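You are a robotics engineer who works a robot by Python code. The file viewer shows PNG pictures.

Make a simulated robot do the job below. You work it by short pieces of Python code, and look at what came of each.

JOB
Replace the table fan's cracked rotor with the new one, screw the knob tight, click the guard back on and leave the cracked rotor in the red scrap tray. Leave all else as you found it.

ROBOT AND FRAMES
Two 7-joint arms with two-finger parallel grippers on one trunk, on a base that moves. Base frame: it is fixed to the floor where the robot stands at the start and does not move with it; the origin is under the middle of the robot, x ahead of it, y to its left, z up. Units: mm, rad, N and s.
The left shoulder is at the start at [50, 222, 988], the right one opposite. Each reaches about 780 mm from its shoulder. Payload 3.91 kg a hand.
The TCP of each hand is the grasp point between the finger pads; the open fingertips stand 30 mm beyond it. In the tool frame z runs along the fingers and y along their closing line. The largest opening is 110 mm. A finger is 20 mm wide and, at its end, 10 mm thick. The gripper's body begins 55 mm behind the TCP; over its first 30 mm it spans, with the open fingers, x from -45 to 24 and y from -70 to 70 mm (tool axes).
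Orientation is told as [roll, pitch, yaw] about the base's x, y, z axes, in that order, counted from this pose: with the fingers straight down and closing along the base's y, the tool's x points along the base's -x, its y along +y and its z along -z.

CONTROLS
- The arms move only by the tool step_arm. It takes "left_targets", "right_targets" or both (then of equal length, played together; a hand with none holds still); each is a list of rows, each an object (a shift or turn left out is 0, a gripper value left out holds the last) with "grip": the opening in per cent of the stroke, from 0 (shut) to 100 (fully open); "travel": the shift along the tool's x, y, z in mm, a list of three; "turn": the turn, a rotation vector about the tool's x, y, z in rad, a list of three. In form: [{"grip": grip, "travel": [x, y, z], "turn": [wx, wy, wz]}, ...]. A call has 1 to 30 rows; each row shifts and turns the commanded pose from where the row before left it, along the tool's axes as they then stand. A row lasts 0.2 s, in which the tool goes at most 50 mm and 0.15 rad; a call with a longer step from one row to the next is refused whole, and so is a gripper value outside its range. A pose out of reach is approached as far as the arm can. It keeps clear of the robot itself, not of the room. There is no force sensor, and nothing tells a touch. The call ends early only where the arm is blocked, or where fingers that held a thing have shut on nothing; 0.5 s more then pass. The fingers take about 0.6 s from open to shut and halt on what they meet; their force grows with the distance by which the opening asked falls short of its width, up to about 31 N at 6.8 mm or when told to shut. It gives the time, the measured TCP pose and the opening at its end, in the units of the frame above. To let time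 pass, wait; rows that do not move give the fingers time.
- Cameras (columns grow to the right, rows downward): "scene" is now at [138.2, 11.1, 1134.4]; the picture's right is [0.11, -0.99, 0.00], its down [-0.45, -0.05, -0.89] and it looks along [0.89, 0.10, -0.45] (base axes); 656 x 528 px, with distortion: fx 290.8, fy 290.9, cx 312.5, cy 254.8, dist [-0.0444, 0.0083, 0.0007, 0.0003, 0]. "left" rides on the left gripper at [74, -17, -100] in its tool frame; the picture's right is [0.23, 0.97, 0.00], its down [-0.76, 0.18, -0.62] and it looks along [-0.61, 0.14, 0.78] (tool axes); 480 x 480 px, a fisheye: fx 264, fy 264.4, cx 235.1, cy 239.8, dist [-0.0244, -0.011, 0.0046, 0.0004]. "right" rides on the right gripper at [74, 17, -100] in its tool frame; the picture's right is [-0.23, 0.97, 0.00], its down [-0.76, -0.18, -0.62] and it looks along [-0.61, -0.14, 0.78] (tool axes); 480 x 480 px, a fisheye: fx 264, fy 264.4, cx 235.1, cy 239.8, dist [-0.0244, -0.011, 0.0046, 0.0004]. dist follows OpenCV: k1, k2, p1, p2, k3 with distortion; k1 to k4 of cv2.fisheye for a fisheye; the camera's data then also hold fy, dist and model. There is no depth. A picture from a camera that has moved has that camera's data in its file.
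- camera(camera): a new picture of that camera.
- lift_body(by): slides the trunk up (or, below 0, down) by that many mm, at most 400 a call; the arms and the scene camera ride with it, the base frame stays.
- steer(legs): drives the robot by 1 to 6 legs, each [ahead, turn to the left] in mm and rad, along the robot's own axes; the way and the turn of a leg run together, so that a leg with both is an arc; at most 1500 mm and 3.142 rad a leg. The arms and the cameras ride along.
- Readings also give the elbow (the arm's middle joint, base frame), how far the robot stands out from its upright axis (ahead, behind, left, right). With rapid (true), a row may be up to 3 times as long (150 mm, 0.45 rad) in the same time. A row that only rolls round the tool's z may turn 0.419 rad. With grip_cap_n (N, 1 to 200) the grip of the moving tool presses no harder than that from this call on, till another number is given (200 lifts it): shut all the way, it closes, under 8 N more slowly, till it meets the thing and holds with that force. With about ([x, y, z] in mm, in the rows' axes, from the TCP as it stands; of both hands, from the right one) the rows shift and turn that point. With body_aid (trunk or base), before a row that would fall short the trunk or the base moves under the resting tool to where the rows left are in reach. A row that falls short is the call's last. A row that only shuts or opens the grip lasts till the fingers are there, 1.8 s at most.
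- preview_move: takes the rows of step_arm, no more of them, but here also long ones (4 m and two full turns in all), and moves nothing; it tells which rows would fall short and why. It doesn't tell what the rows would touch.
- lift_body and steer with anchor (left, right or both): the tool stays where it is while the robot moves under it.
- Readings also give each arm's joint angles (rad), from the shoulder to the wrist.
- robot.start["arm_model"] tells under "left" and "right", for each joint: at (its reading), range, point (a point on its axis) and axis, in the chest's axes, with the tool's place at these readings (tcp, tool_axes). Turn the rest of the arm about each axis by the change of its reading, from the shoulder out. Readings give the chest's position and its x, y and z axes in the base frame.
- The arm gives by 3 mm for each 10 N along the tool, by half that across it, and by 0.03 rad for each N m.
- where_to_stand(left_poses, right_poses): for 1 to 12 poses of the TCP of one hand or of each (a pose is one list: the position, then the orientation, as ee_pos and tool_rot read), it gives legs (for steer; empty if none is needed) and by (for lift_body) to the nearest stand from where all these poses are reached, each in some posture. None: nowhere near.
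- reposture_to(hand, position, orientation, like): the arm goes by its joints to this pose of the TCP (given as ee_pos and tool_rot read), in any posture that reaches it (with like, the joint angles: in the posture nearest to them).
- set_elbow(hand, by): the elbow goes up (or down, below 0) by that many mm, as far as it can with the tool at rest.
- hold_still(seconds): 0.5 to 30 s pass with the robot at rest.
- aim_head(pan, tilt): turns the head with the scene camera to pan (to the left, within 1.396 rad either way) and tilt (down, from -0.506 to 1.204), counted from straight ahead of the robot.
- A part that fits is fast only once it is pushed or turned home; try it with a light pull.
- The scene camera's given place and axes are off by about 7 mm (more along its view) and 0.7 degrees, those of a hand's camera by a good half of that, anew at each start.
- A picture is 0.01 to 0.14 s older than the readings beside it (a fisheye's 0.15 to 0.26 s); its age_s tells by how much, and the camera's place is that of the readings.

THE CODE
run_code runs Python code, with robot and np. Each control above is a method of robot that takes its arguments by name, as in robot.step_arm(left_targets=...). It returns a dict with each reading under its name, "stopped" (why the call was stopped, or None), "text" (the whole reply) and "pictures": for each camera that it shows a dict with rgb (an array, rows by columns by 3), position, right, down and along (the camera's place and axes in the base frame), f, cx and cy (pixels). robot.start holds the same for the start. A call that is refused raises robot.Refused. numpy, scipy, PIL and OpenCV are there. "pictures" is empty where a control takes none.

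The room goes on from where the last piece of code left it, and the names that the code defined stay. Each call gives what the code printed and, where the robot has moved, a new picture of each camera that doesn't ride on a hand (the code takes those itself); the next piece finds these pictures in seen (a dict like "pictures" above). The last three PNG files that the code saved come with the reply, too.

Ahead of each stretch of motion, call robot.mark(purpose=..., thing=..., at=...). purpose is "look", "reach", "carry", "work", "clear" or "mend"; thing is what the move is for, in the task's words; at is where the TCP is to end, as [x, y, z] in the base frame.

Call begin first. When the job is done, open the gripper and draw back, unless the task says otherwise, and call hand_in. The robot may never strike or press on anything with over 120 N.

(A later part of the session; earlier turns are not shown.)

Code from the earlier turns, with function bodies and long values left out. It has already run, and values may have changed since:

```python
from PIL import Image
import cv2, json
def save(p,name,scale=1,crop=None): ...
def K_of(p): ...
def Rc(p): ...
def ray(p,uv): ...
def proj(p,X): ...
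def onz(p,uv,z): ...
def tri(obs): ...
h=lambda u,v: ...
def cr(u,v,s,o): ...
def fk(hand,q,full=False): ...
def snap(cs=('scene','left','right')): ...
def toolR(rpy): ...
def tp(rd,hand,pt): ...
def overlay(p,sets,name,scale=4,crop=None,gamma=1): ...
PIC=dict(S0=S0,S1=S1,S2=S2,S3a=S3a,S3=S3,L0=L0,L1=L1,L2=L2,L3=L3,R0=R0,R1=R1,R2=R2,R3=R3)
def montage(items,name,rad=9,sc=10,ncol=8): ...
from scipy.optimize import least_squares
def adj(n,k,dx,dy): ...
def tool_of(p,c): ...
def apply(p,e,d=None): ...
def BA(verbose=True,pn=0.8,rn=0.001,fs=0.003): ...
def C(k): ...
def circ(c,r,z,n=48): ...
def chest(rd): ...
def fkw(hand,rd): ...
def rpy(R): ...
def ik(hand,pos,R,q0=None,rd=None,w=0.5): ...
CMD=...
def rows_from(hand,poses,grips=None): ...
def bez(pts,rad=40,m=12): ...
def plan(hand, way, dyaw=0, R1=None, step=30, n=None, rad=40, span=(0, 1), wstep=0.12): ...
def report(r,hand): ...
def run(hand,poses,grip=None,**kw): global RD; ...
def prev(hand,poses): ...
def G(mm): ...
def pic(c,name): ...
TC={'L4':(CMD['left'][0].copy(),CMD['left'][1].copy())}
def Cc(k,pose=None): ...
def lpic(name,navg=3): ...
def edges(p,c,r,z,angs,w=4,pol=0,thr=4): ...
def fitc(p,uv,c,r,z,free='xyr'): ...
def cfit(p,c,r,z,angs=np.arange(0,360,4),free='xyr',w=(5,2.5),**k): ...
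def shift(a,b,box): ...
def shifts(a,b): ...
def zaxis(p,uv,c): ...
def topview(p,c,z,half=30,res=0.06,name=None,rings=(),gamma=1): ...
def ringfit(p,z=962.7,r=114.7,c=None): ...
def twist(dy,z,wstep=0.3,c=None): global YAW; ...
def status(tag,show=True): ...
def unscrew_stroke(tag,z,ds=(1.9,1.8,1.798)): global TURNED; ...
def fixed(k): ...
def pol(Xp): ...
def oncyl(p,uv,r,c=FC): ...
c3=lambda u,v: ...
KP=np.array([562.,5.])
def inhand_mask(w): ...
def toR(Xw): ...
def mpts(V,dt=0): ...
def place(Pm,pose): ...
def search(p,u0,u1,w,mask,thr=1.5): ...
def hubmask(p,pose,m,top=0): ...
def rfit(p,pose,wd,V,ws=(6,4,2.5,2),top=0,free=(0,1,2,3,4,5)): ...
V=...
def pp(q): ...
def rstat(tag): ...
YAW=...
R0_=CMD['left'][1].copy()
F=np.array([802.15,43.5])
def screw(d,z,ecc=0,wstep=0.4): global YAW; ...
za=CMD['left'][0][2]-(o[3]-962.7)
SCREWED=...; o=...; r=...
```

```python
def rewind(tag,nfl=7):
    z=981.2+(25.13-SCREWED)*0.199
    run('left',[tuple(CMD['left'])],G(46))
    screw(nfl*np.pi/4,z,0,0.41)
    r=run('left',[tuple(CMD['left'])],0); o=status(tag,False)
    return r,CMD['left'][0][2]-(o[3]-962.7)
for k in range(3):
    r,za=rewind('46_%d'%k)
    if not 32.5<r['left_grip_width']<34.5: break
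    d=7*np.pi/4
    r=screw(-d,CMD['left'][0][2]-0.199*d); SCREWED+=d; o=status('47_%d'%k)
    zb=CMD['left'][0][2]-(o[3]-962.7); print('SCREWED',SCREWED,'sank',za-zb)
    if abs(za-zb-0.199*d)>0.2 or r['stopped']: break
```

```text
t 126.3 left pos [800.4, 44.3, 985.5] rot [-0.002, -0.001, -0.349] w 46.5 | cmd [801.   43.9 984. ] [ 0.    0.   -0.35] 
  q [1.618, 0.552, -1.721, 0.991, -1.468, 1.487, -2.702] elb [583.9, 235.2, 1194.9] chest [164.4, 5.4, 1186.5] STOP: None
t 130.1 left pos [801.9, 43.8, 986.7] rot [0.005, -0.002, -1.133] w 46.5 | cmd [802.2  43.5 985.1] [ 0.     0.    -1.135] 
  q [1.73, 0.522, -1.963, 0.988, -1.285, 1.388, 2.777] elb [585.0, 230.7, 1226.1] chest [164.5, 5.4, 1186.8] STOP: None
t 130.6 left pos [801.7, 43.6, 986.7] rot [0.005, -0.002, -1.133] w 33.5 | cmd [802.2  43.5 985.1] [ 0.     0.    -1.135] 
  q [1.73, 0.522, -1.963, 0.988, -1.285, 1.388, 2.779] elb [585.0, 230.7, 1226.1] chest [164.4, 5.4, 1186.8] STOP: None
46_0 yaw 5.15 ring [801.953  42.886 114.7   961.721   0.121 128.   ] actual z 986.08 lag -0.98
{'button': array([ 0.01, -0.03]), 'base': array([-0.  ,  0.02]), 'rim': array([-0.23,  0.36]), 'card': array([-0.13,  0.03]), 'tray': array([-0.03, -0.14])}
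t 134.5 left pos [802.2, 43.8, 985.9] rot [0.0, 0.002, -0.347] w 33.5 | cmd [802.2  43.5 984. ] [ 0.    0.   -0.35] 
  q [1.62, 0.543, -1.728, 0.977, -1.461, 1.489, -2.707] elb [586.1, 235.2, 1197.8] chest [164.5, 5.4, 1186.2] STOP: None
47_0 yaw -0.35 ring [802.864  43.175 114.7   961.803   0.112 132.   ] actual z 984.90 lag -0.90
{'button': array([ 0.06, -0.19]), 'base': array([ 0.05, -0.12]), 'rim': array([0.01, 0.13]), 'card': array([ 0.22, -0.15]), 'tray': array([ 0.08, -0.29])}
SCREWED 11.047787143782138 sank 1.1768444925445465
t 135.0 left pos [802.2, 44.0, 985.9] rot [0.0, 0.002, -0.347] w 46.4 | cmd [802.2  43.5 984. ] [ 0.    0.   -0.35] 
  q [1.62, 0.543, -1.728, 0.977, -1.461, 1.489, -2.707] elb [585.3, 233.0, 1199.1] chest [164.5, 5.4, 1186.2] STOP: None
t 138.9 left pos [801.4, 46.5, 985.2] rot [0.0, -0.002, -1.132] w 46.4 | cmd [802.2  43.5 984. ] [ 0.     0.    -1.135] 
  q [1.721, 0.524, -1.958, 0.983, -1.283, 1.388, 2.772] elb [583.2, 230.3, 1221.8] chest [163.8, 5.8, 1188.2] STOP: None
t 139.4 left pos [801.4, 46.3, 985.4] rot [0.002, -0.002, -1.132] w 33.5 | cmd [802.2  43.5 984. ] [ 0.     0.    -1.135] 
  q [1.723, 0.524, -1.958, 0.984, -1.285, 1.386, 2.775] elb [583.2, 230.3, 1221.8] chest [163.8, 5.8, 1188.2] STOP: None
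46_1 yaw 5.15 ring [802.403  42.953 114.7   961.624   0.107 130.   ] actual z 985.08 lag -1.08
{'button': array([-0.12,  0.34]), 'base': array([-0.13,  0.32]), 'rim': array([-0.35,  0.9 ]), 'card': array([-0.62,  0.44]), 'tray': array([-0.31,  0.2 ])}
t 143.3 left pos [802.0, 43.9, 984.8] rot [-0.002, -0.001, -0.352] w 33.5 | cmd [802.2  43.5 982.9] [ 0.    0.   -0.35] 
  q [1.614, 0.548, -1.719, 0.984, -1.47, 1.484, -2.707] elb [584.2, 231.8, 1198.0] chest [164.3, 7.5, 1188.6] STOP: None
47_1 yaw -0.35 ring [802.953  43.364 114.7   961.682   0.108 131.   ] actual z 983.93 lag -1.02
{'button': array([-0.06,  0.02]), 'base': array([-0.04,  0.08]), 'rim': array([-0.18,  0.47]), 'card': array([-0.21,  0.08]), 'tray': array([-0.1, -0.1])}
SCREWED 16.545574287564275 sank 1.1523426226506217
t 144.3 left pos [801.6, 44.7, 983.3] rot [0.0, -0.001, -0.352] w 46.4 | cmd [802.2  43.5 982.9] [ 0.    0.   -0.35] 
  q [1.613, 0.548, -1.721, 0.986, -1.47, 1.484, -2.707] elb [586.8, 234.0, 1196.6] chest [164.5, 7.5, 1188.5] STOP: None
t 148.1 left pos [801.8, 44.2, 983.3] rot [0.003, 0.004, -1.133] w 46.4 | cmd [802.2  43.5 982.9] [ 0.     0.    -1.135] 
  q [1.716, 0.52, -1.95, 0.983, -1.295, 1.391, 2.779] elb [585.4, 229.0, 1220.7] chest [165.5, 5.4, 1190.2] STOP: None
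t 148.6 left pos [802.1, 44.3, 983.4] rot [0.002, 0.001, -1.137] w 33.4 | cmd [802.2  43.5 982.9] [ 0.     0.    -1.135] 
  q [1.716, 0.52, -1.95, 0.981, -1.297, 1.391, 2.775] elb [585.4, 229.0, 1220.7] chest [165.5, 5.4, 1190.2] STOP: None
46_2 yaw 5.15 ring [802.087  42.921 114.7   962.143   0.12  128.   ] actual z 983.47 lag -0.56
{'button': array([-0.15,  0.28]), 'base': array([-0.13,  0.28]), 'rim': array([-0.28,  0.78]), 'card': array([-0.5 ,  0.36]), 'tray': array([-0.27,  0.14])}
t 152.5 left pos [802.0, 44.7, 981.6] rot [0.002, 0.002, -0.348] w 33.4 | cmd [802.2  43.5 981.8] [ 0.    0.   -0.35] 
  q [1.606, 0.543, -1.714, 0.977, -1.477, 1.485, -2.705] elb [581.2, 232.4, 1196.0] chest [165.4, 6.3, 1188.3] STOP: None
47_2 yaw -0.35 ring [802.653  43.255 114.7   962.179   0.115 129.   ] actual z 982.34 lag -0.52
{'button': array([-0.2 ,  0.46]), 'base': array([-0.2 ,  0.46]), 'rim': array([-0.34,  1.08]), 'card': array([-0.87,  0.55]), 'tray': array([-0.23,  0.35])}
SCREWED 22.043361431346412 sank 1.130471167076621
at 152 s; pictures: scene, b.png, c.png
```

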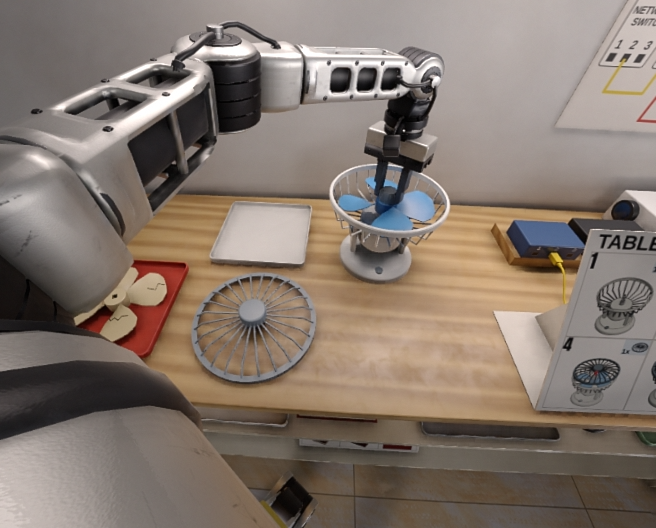

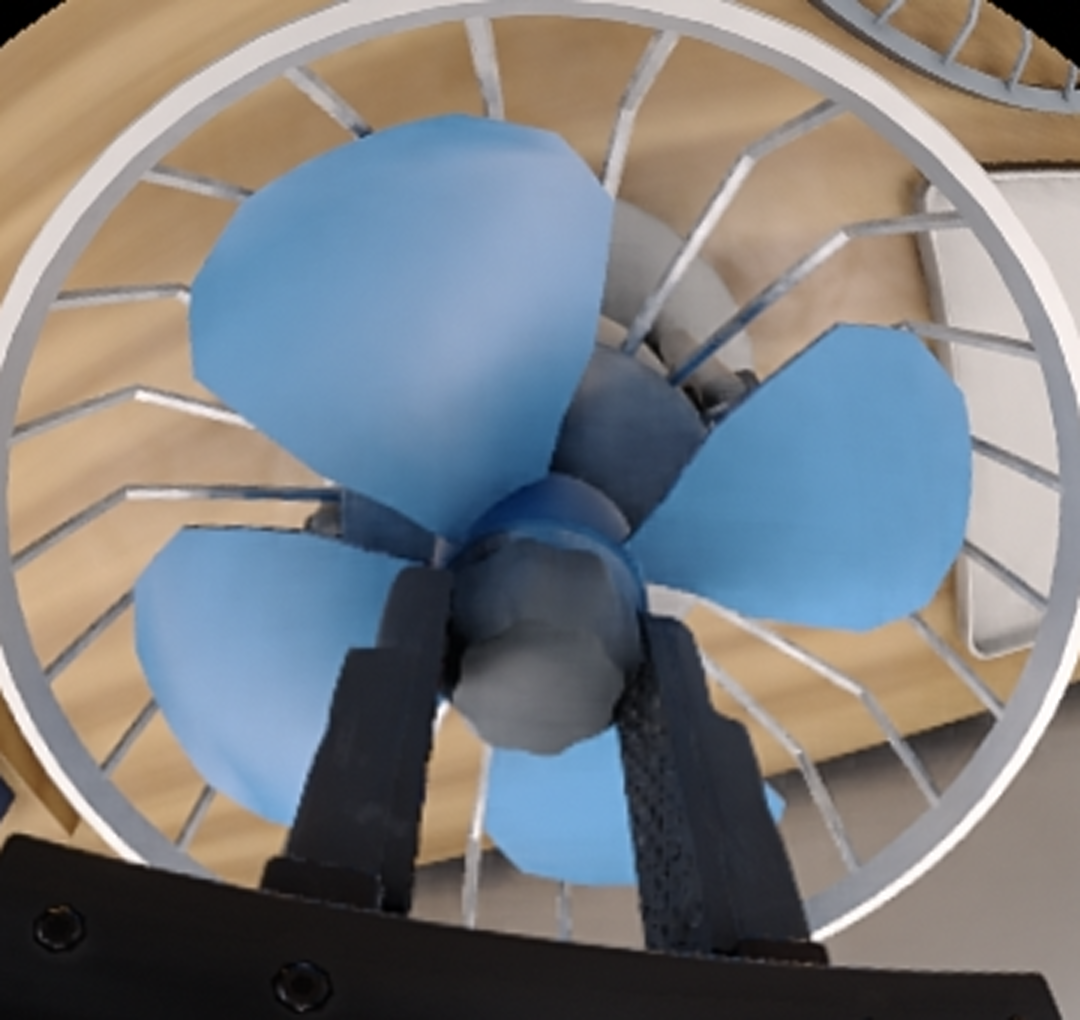

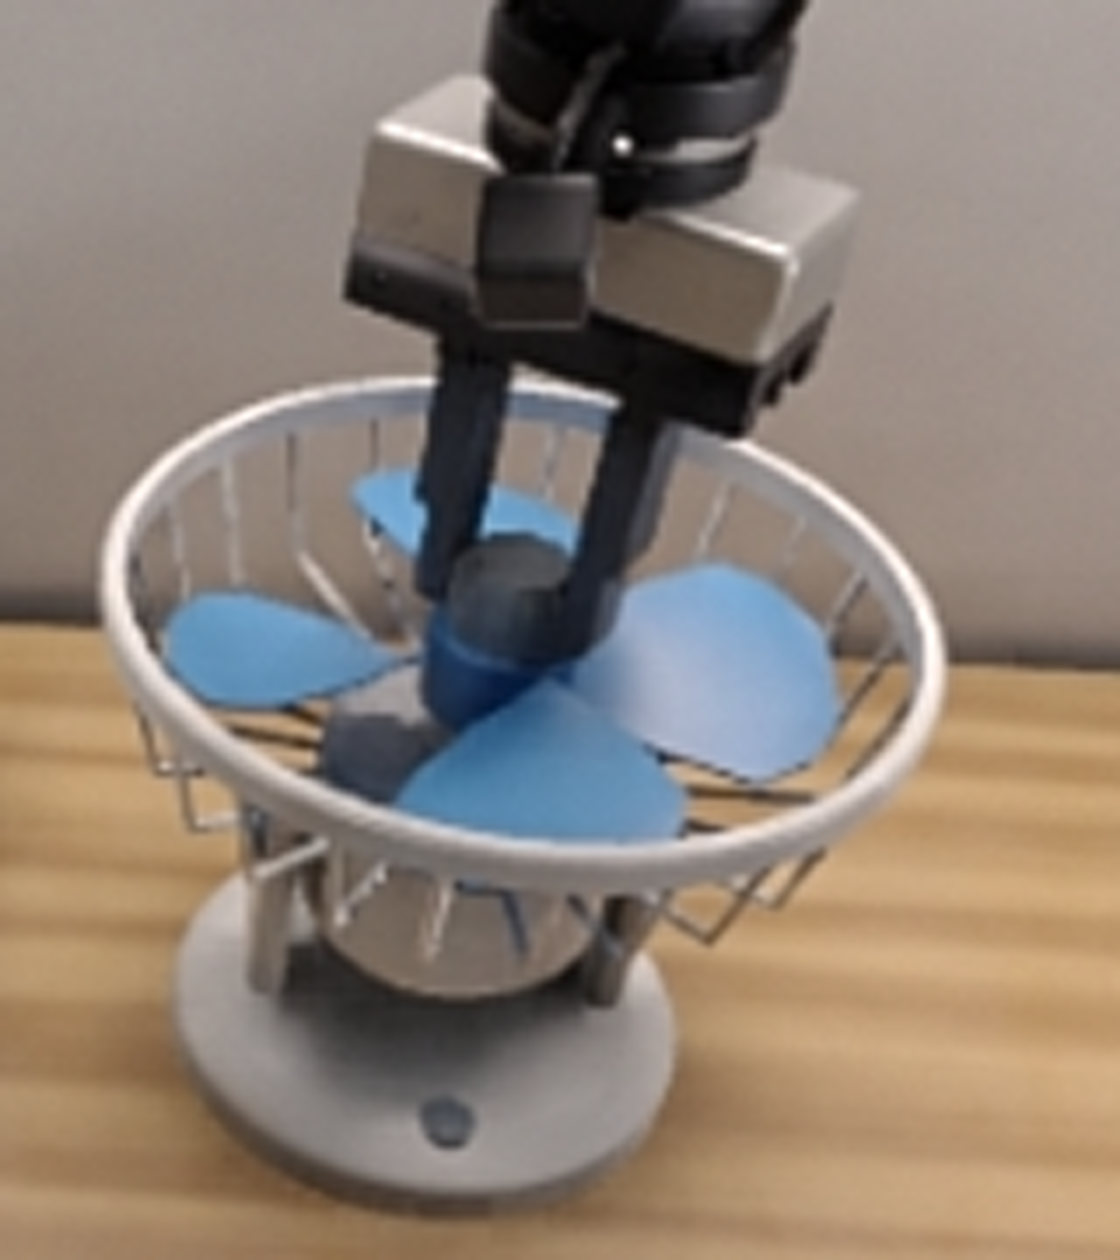

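```python
def lobephase(k):
    t,R=TC[k]; p=Cc(k,(np.zeros(3),toolR([0,0,0])))
    angs=np.arange(-55,75,1.5); c=np.array([0.,0]); rr=14
    uv=edges(p,c,rr,-11.3,angs,4.5,thr=2); Q=onz(p,uv,-11.3)
    a=np.arctan2(Q[:,1],Q[:,0]); rad=np.hypot(Q[:,0],Q[:,1])
    A=np.c_[np.ones_like(a),np.cos(a),np.sin(a),np.cos(8*a),np.sin(8*a)]
    x=least_squares(lambda x:A@x-rad,np.r_[14,0,0,0,0],loss='cauchy',f_scale=.2).x
    return round(np.degrees(np.arctan2(x[4],x[3]))/8%45,1),round(np.hypot(x[3],x[4]),2)
def fanyaw(k):
    # rotor's (and so the fan's) turn, from the scene camera
    p=C(k); pose=np.array([803.8,42.8,948,0,0,np.radians(16)])
    for w in (3,2,1.5):
        P0=place(mpts(V),pose)
        e,n,ok=search(p,proj(p,P0),proj(p,place(mpts(V,.02),pose)),w,None,5)
        ok&=(np.linalg.norm(P0[:,:2]-pose[:2],axis=1)>45)&(np.abs(P0[:,0]-pose[0])<58)
        def f(x):
            q=pose.copy();q[[0,1,5]]=x; return ((proj(p,place(mpts(V),q))-e)*n).sum(1)[ok]
        pose[[0,1,5]]=least_squares(f,pose[[0,1,5]],loss='cauchy',f_scale=.4,x_scale=[1,1,.01]).x
    return pp(pose)[[0,1,5]]
for k in ('42','43','44','45','46_0','47_0','46_2','47_2'): print(k,lobephase('L'+k),fanyaw('S'+k))
r,za=rewind('48',5); ph0=lobephase('L48')[0]; fy0=fanyaw('S48')[2]; print(ph0,fy0)
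for i,d in enumerate([1.7,0.7,0.5,0.25]):
    r=screw(-d,CMD['left'][0][2]-0.199*d,0,0.35 if i==0 else 0.2); SCREWED+=d; tag='49_%d'%i; o=status(tag)
    ph=lobephase('L'+tag); fy=fanyaw('S'+tag); print('SCREWED',SCREWED,ph,fy)
    if abs(ph[0]-ph0)>4 or abs(fy[2]-fy0)>1.2 or r['stopped']: break
```

```text
42 (np.float64(20.1), np.float64(0.6)) [804.63  42.96  16.16]
43 (np.float64(20.1), np.float64(0.6)) [804.45  43.1   16.08]
44 (np.float64(19.9), np.float64(0.62)) [804.48  42.94  16.19]
45 (np.float64(20.2), np.float64(0.59)) [804.51  42.99  16.14]
46_0 (np.float64(21.1), np.float64(0.65)) [804.45  43.17  16.12]
47_0 (np.float64(21.1), np.float64(0.67)) [804.39  42.98  16.17]
46_2 (np.float64(21.7), np.float64(0.6)) [804.83  43.18  16.05]
47_2 (np.float64(21.6), np.float64(0.59)) [804.41  43.08  16.21]
t 153.0 left pos [802.0, 44.9, 981.5] rot [0.002, 0.002, -0.349] w 46.3 | cmd [802.2  43.5 981.8] [ 0.    0.   -0.35] 
  q [1.606, 0.543, -1.714, 0.976, -1.477, 1.485, -2.707] elb [581.2, 232.4, 1196.0] chest [165.5, 6.3, 1188.2] STOP: None
t 155.8 left pos [802.0, 45.2, 981.7] rot [0.001, -0.002, -2.702] w 46.3 | cmd [802.2  43.5 981.8] [ 0.     0.    -2.706] 
  q [1.674, 0.532, -1.859, 0.977, -1.363, 1.428, 1.211] elb [584.6, 233.2, 1210.2] chest [164.7, 5.4, 1189.0] STOP: None
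t 156.3 left pos [802.3, 44.8, 981.8] rot [0.003, 0.0, -2.702] w 33.4 | cmd [802.2  43.5 981.8] [ 0.     0.    -2.706] 
  q [1.674, 0.532, -1.859, 0.977, -1.363, 1.428, 1.211] elb [584.6, 233.2, 1210.2] chest [164.7, 5.5, 1189.0] STOP: None
48 yaw 3.58 ring [801.891  43.314 114.7   962.053   0.117 129.   ] actual z 982.46 lag -0.65
{'button': array([-0.12,  0.07]), 'base': array([-0.1,  0.1]), 'rim': array([-0.19,  0.54]), 'card': array([-0.22,  0.11]), 'tray': array([-0.25, -0.13])}
21.3 16.13
t 158.1 left pos [802.1, 44.5, 981.4] rot [0.0, 0.0, 1.873] w 33.4 | cmd [802.2  43.5 981.5] [0.    0.    1.877] 
  q [1.649, 0.536, -1.803, 0.976, -1.407, 1.45, -0.49] elb [584.1, 229.6, 1201.1] chest [164.3, 5.2, 1187.6] STOP: None
49_0 yaw 1.88 ring [802.126  43.692 114.7   962.049   0.132 128.   ] actual z 982.13 lag -0.65
{'button': array([ 0.09, -0.19]), 'base': array([ 0.01, -0.13]), 'rim': array([-0.04,  0.02]), 'card': array([ 0.14, -0.26]), 'tray': array([ 0.06, -0.35])}
SCREWED 23.74336143134641 (np.float64(18.4), np.float64(0.43)) [804.52  42.93  16.01]
t 159.4 left pos [801.9, 44.5, 981.3] rot [-0.003, -0.001, 1.171] w 33.4 | cmd [802.2  43.5 981.3] [0.    0.    1.177] 
  q [1.634, 0.543, -1.768, 0.983, -1.435, 1.464, -1.187] elb [586.2, 233.4, 1199.4] chest [164.6, 4.9, 1187.6] STOP: None
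49_1 yaw 1.18 ring [802.244  43.735 114.7   962.045   0.109 129.   ] actual z 981.99 lag -0.65
{'button': array([-0.05, -0.22]), 'base': array([-0.07, -0.21]), 'rim': array([-0.28,  0.16]), 'card': array([ 0.23, -0.25]), 'tray': array([-0.06, -0.31])}
SCREWED 24.44336143134641 (np.float64(21.6), np.float64(0.56)) [804.53  43.01  16.23]
t 160.5 left pos [801.8, 44.6, 981.2] rot [-0.001, 0.0, 0.68] w 33.4 | cmd [802.2  43.5 981.2] [0.    0.    0.677] 
  q [1.623, 0.545, -1.745, 0.983, -1.452, 1.473, -1.677] elb [584.8, 233.1, 1195.9] chest [164.6, 5.0, 1187.6] STOP: None
49_2 yaw 0.68 ring [802.468  43.794 114.7   962.042   0.089 129.   ] actual z 981.89 lag -0.66
{'button': array([-0.01, -0.16]), 'base': array([-0.08, -0.16]), 'rim': array([-0.12,  0.03]), 'card': array([ 0.23, -0.25]), 'tray': array([ 0.02, -0.33])}
SCREWED 24.94336143134641 (np.float64(21.4), np.float64(0.54)) [804.54  42.93  16.22]
t 161.4 left pos [801.9, 44.8, 981.1] rot [-0.001, -0.002, 0.447] w 33.4 | cmd [802.2  43.5 981.2] [0.    0.    0.427] 
  q [1.634, 0.543, -1.773, 0.981, -1.431, 1.459, -1.911] elb [585.2, 231.8, 1199.9] chest [163.8, 6.7, 1189.6] STOP: None
49_3 yaw 0.43 ring [802.381  43.704 114.7   962.022   0.105 128.   ] actual z 981.87 lag -0.68
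{'button': array([-0.23,  0.27]), 'base': array([-0.26,  0.27]), 'rim': array([-0.53,  0.75]), 'card': array([-0.55,  0.28]), 'tray': array([-0.26,  0.11])}
SCREWED 25.19336143134641 (np.float64(21.7), np.float64(0.64)) [804.62  43.25  15.98]
at 161 s; pictures: scene, b.png, c.png
```

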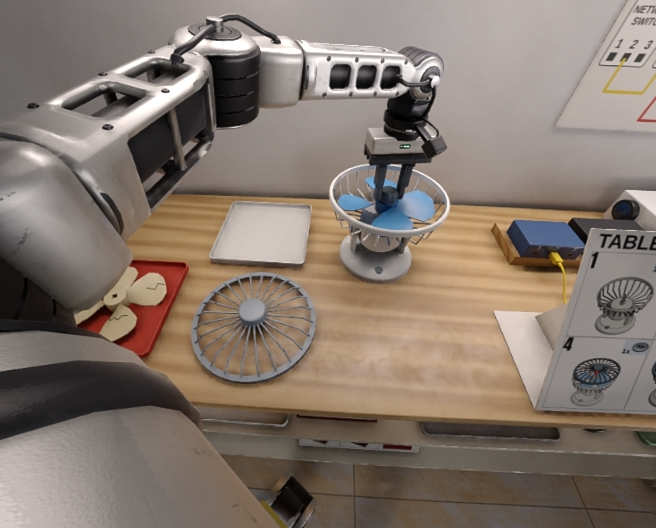

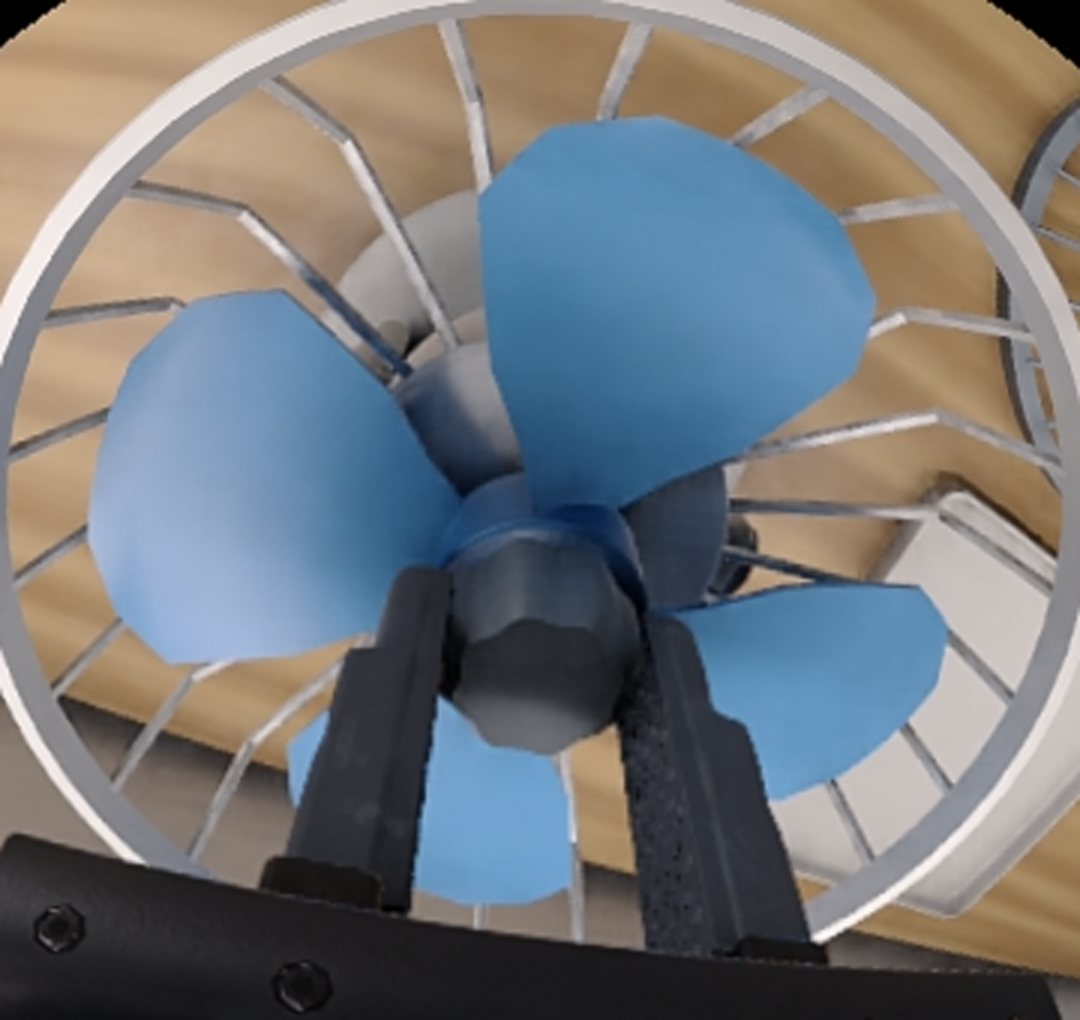

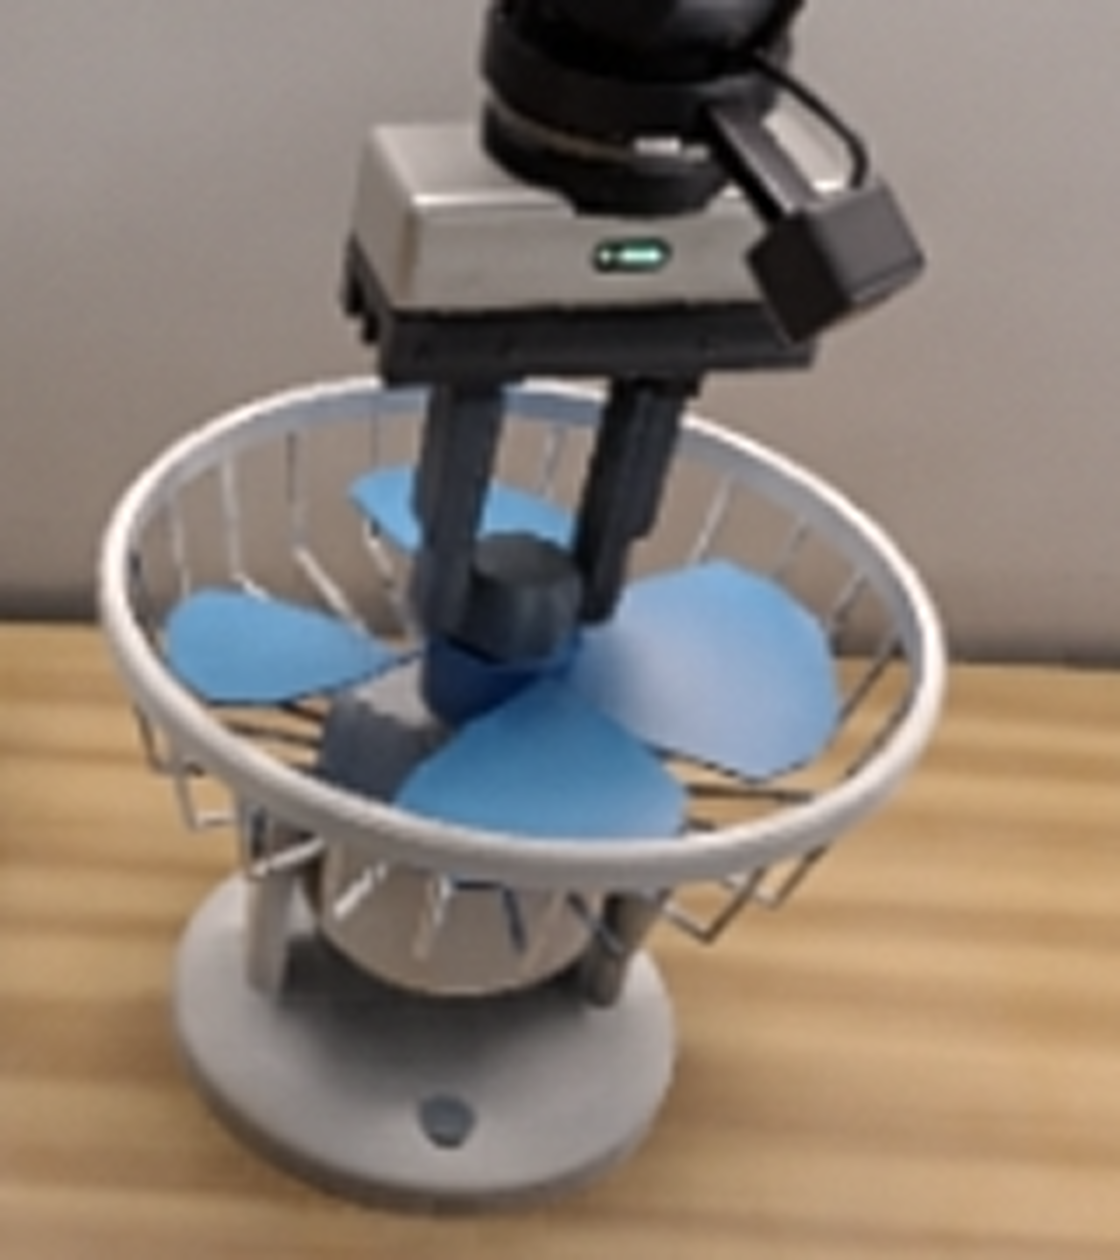

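```python
r=screw(-0.13,CMD['left'][0][2],0,0.06); SCREWED+=0.13; o=status('50')
print(lobephase('L50'),fanyaw('S50'))
for k in ('L49_2','L49_3','L50'):
    p=Cc(k);o_=ringfit(p);q_,e,n=rfit(p,[o_[0],o_[1],o_[3]-14.7,0,0,np.radians(14)],34,V,ws=(10,6,4,2.5,2),top=22);print(k,pp(q_),(q_[:3]-[o_[0],o_[1],o_[3]-14.7]).round(2),e)
Image.fromarray(np.hstack([cv2.resize((255*(PIC[k]['rgb'][160:265,195:285]/255.)**.6).astype(np.uint8),None,fx=5,fy=5,interpolation=cv2.INTER_CUBIC) for k in ('L11','L49_3','L50')])).save('a.png')
```

```text
t 162.3 left pos [802.1, 45.0, 981.1] rot [-0.001, -0.001, 0.312] w 34.9 | cmd [802.2  43.5 981.2] [0.    0.    0.297] 
  q [1.63, 0.545, -1.766, 0.983, -1.435, 1.459, -2.047] elb [585.0, 233.0, 1199.9] chest [163.9, 6.7, 1189.6] STOP: None
50 yaw 0.30 ring [802.04   43.783 114.7   962.094   0.098 128.   ] actual z 981.79 lag -0.61
{'button': array([-0.53,  0.24]), 'base': array([-0.34,  0.26]), 'rim': array([-0.68,  0.82]), 'card': array([-0.57,  0.27]), 'tray': array([-0.24,  0.09])}
(np.float64(29.4), np.float64(0.61)) [804.43  43.09  15.63]
L49_2 [802.4   43.7  947.28   0.05  -0.23  13.87] [-0.07 -0.09 -0.06] 0.14312288345421517
L49_3 [802.21  43.6  947.31  -0.    -0.27  14.4 ] [-0.17 -0.11 -0.01] 0.11940787160006033
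L50 [802.05  43.57 947.38   0.06  -0.12  13.57] [ 0.01 -0.21 -0.01] 0.18570451384510867
at 162 s; pictures: scene, b.png, c.png, a.png
```

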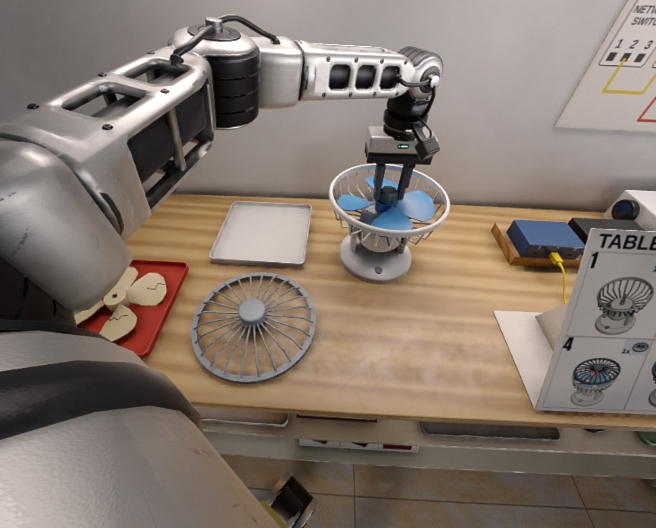

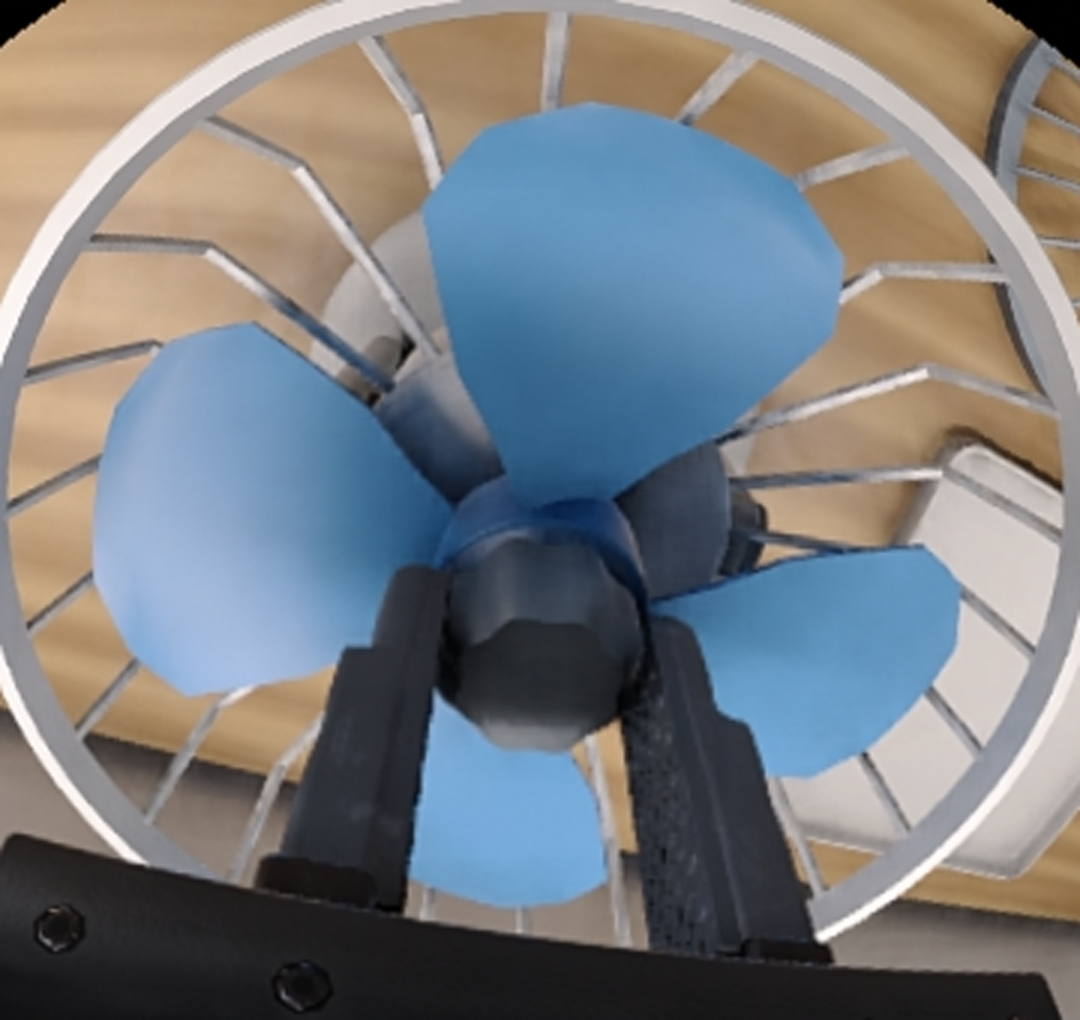

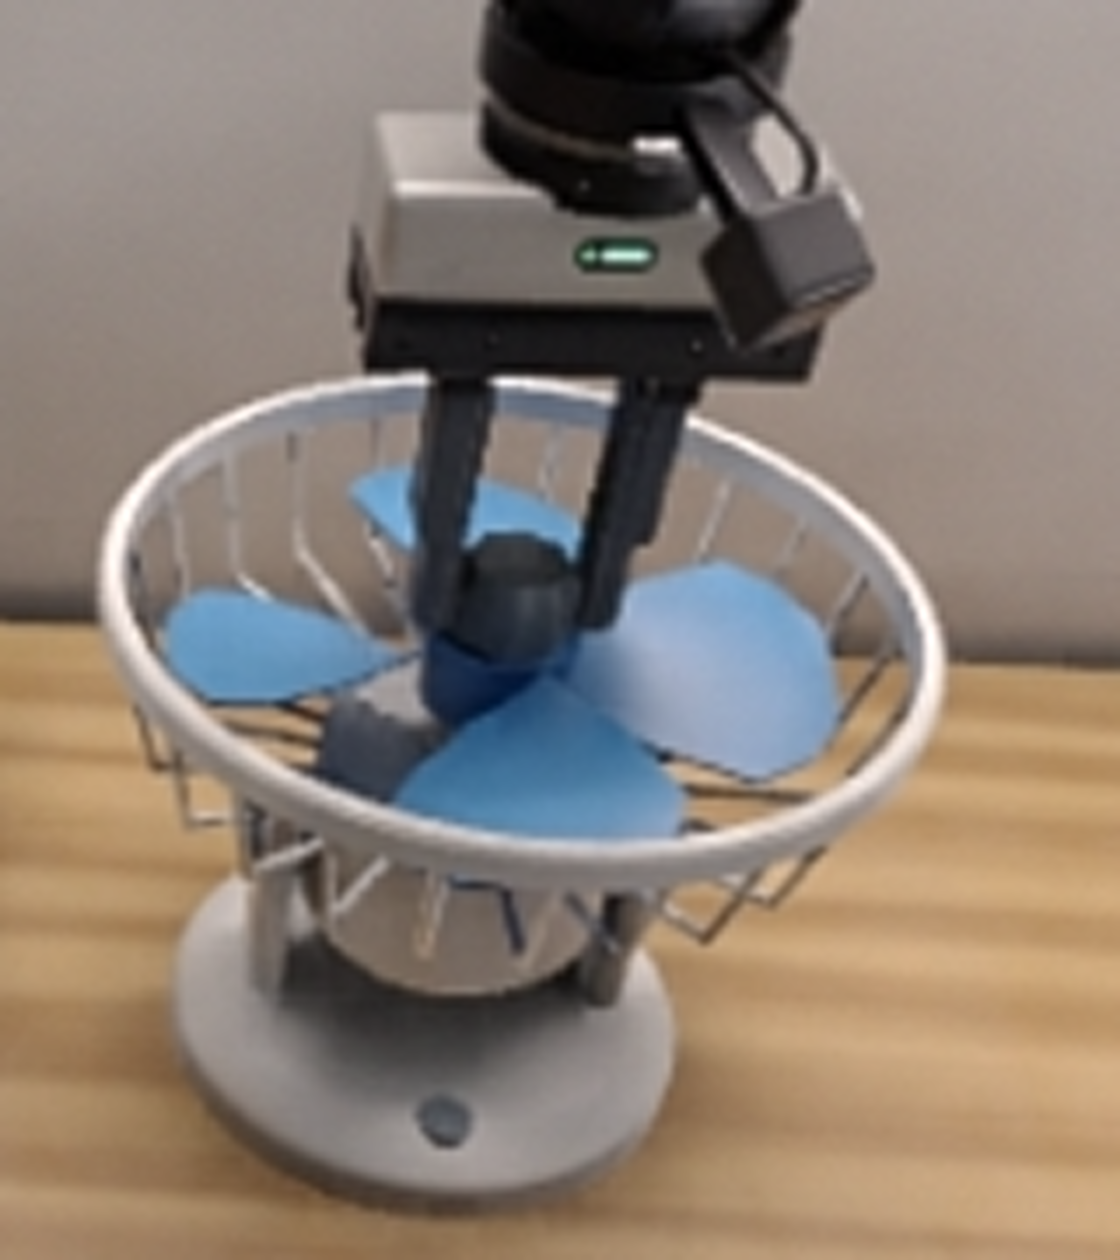

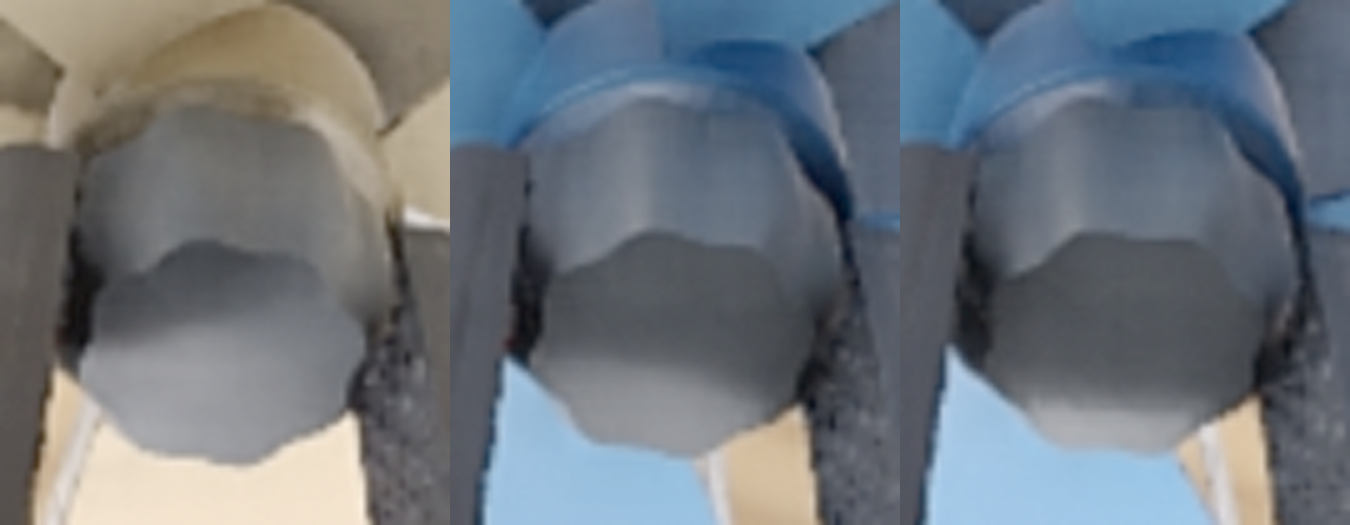

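```python
robot.mark(purpose='clear',thing='knob',at=[*F,1020])
r=run('left',[tuple(CMD['left'])],G(50))
GP=np.array([543.7,231.5])
robot.mark(purpose='reach',thing='guard',at=[*GP,842.5])
ps=plan('left',[[*F,1024],[*GP,1020],[*GP,842.5]],R1=toolR([0,0,0.3]),rad=[16,115],step=40)
ps.append(ps[-1])
print([ (round(np.linalg.norm(p[:2]-F)),round(p[2]-30)) for p,_ in ps])
r=run('left',ps,[G(66)]*3+[None]*(len(ps)-3)); YAW=0.3
L51=lpic('L51');S51=pic('scene','S51')
print(cfit(L51,GP,121,791,np.arange(0,360,2),free='xyz'))
save(L51,'a.png',3,(60,0,420,340))
Image.fromarray(np.hstack([cv2.resize(PIC[k]['rgb'][155:290,322:458],None,fx=5,fy=5,interpolation=cv2.INTER_CUBIC) for k in ('S7','S51')])).save('b.png')
```

```text
t 162.9 left pos [802.2, 44.3, 981.8] rot [-0.002, -0.001, 0.296] w 49.9 | cmd [802.2  43.5 981.2] [0.    0.    0.297] 
  q [1.63, 0.545, -1.765, 0.983, -1.436, 1.461, -2.063] elb [585.1, 233.4, 1200.0] chest [163.9, 6.9, 1189.6] STOP: None
[(0, 957), (0, 975), (17, 994), (55, 993), (94, 993), (132, 992), (170, 992), (209, 991), (247, 986), (281, 970), (306, 941), (317, 904), (320, 866), (320, 836), (320, 818), (320, 812), (320, 812)]
t 166.4 left pos [542.9, 234.1, 842.4] rot [-0.004, -0.001, 0.295] w 65.6 | cmd [543.7 231.5 842.5] [0.  0.  0.3] 
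  q [1.361, 1.489, -1.981, 2.203, -1.983, 1.091, -1.674] elb [427.7, 455.8, 1174.7] chest [163.9, 6.9, 1189.6] STOP: None
[544.296 230.627 121.    786.715   0.098 151.   ]
at 166 s; pictures: scene, a.png, b.png
```

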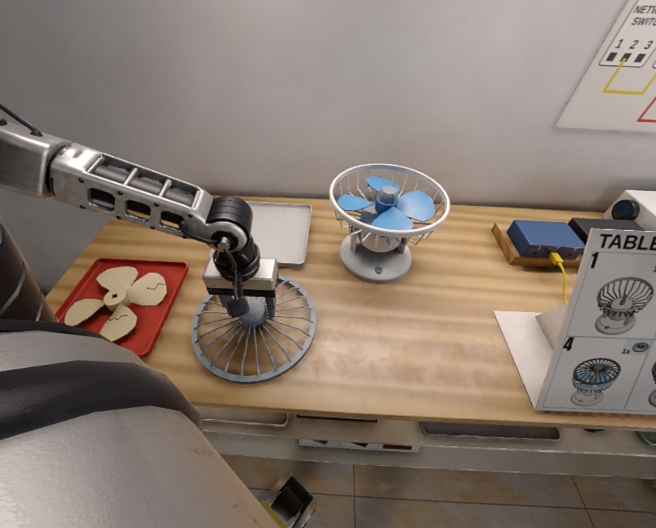

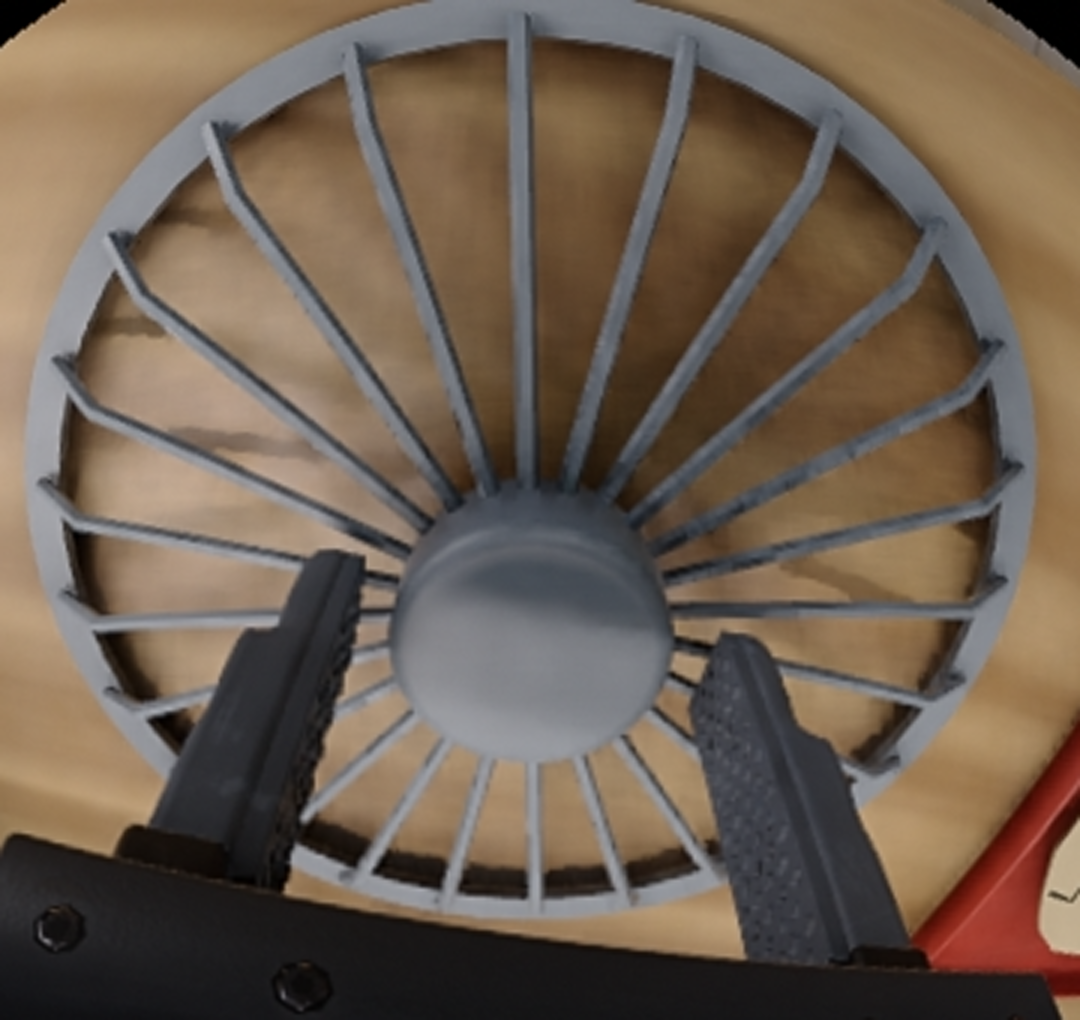

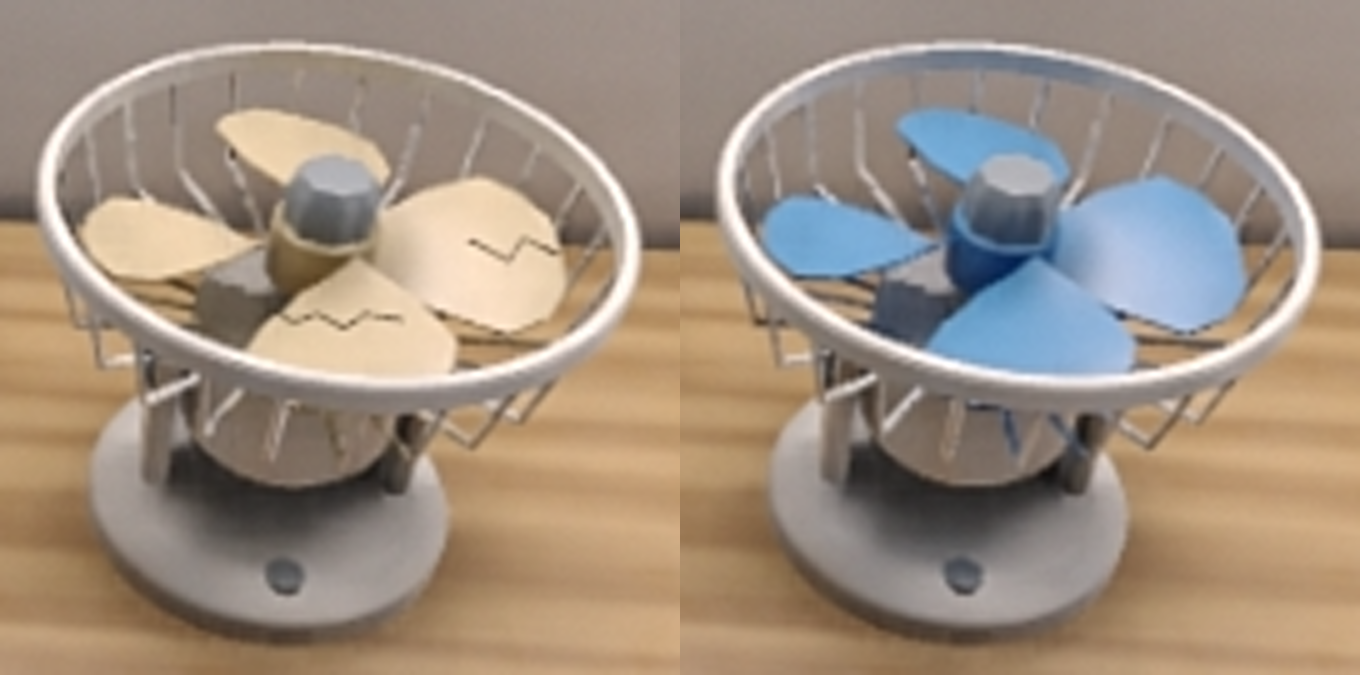

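```python
r=run('left',[tuple(CMD['left'])],0)
L52=lpic('L52')
def gstat(k):
    p=Cc(k);t=TC[k][0]
    angs=[a for a in np.arange(0,360,1.5) if proj(p,[t[0]+121*np.cos(np.radians(a)),t[1]+121*np.sin(np.radians(a)),t[2]-52])[1]<268]
    g=cfit(p,t[:2]+[.7,.4],121,t[2]-52,angs,free='xyz',w=(5,3,2)); print(k,'guard rel TCP',(g[[0,1,3]]-t).round(2),g[4:]); return g
gstat('L5');gstat('L6');gstat('L7');gstat('L52')
save(L52,'a.png',3,(60,0,420,340))
```

```text
t 167.4 left pos [542.9, 234.1, 842.6] rot [-0.006, -0.001, 0.295] w 49.2 | cmd [543.7 231.5 842.5] [0.  0.  0.3] 
  q [1.361, 1.491, -1.981, 2.203, -1.983, 1.089, -1.674] elb [427.7, 455.8, 1174.7] chest [163.9, 6.9, 1189.6] STOP: None
L5 guard rel TCP [  0.54   0.36 -51.57] [  0.084 147.   ]
L6 guard rel TCP [  0.72   0.37 -51.56] [  0.082 150.   ]
L7 guard rel TCP [  0.73   0.4  -51.6 ] [  0.082 151.   ]
L52 guard rel TCP [  0.25   0.81 -52.66] [  0.086 151.   ]
at 167 s; pictures: scene, a.png
```

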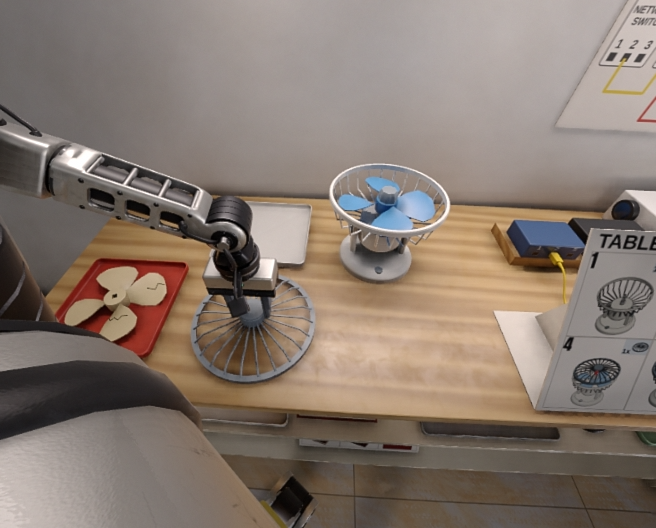

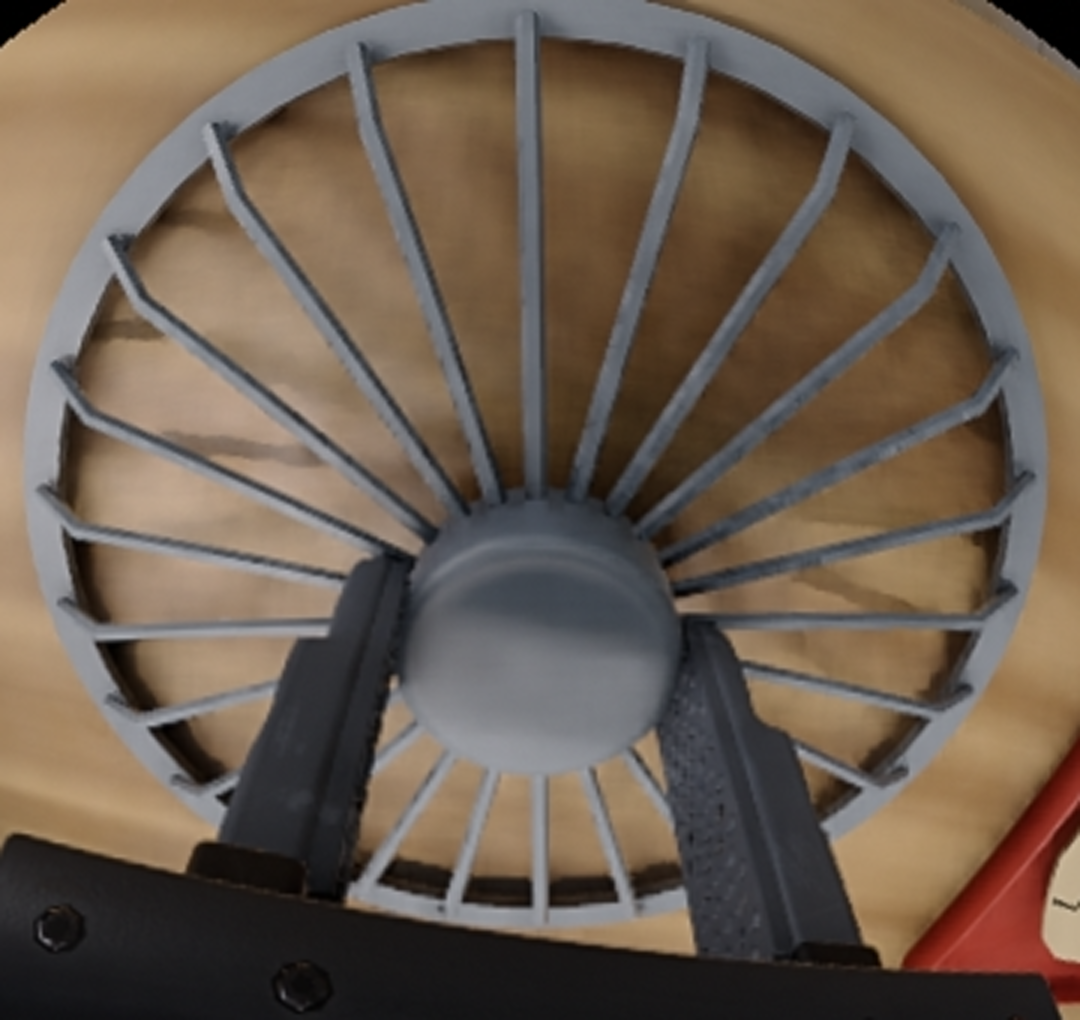

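```python
FG=np.array([802.5,43.4])
robot.mark(purpose='carry',thing='guard',at=[*FG,1019])
ps=plan('left',[[*GP,1068],[*FG,1066],[*FG,1033]],R1=toolR([0,0,0.295]),rad=[70,28],step=35)
ps+= [ps[-1]]*2
print([ (round(np.linalg.norm(p[:2]-F)),round(p[2]-63)) for p,_ in ps])
r=run('left',ps)
L53=lpic('L53');S53=pic('scene','S53');R53=pic('right','R53'); g=gstat('L53')
overlay(L53,[circ(F,109,962.7,60),circ(F,109,953,60)],'a.png',3,(60,0,420,340)); save(S53,'b.png',7,(315,110,475,290))
overlay(Cc('L6'),[circ(F,109,962.7,60),circ(F,109,953,60)],'c.png',3,(60,0,420,340));
```

```text
[(320, 784), (320, 796), (320, 818), (320, 847), (320, 881), (320, 915), (319, 949), (308, 980), (281, 1000), (248, 1005), (214, 1004), (180, 1004), (146, 1004), (112, 1004), (79, 1003), (45, 1003), (15, 1001), (1, 987), (0, 974), (0, 970), (0, 970), (0, 970)]
t 171.9 left pos [801.8, 44.2, 1034.1] rot [0.0, -0.003, 0.296] w 49.2 | cmd [ 802.5   43.4 1033. ] [0.    0.    0.295] 
  q [1.637, 0.545, -1.571, 0.972, -1.545, 1.632, -2.061] elb [584.1, 231.2, 1206.4] chest [164.0, 6.9, 1189.5] STOP: None
L53 guard rel TCP [  0.25   0.76 -52.69] [  0.076 150.   ]
at 172 s; pictures: scene, a.png, b.png, c.png
```

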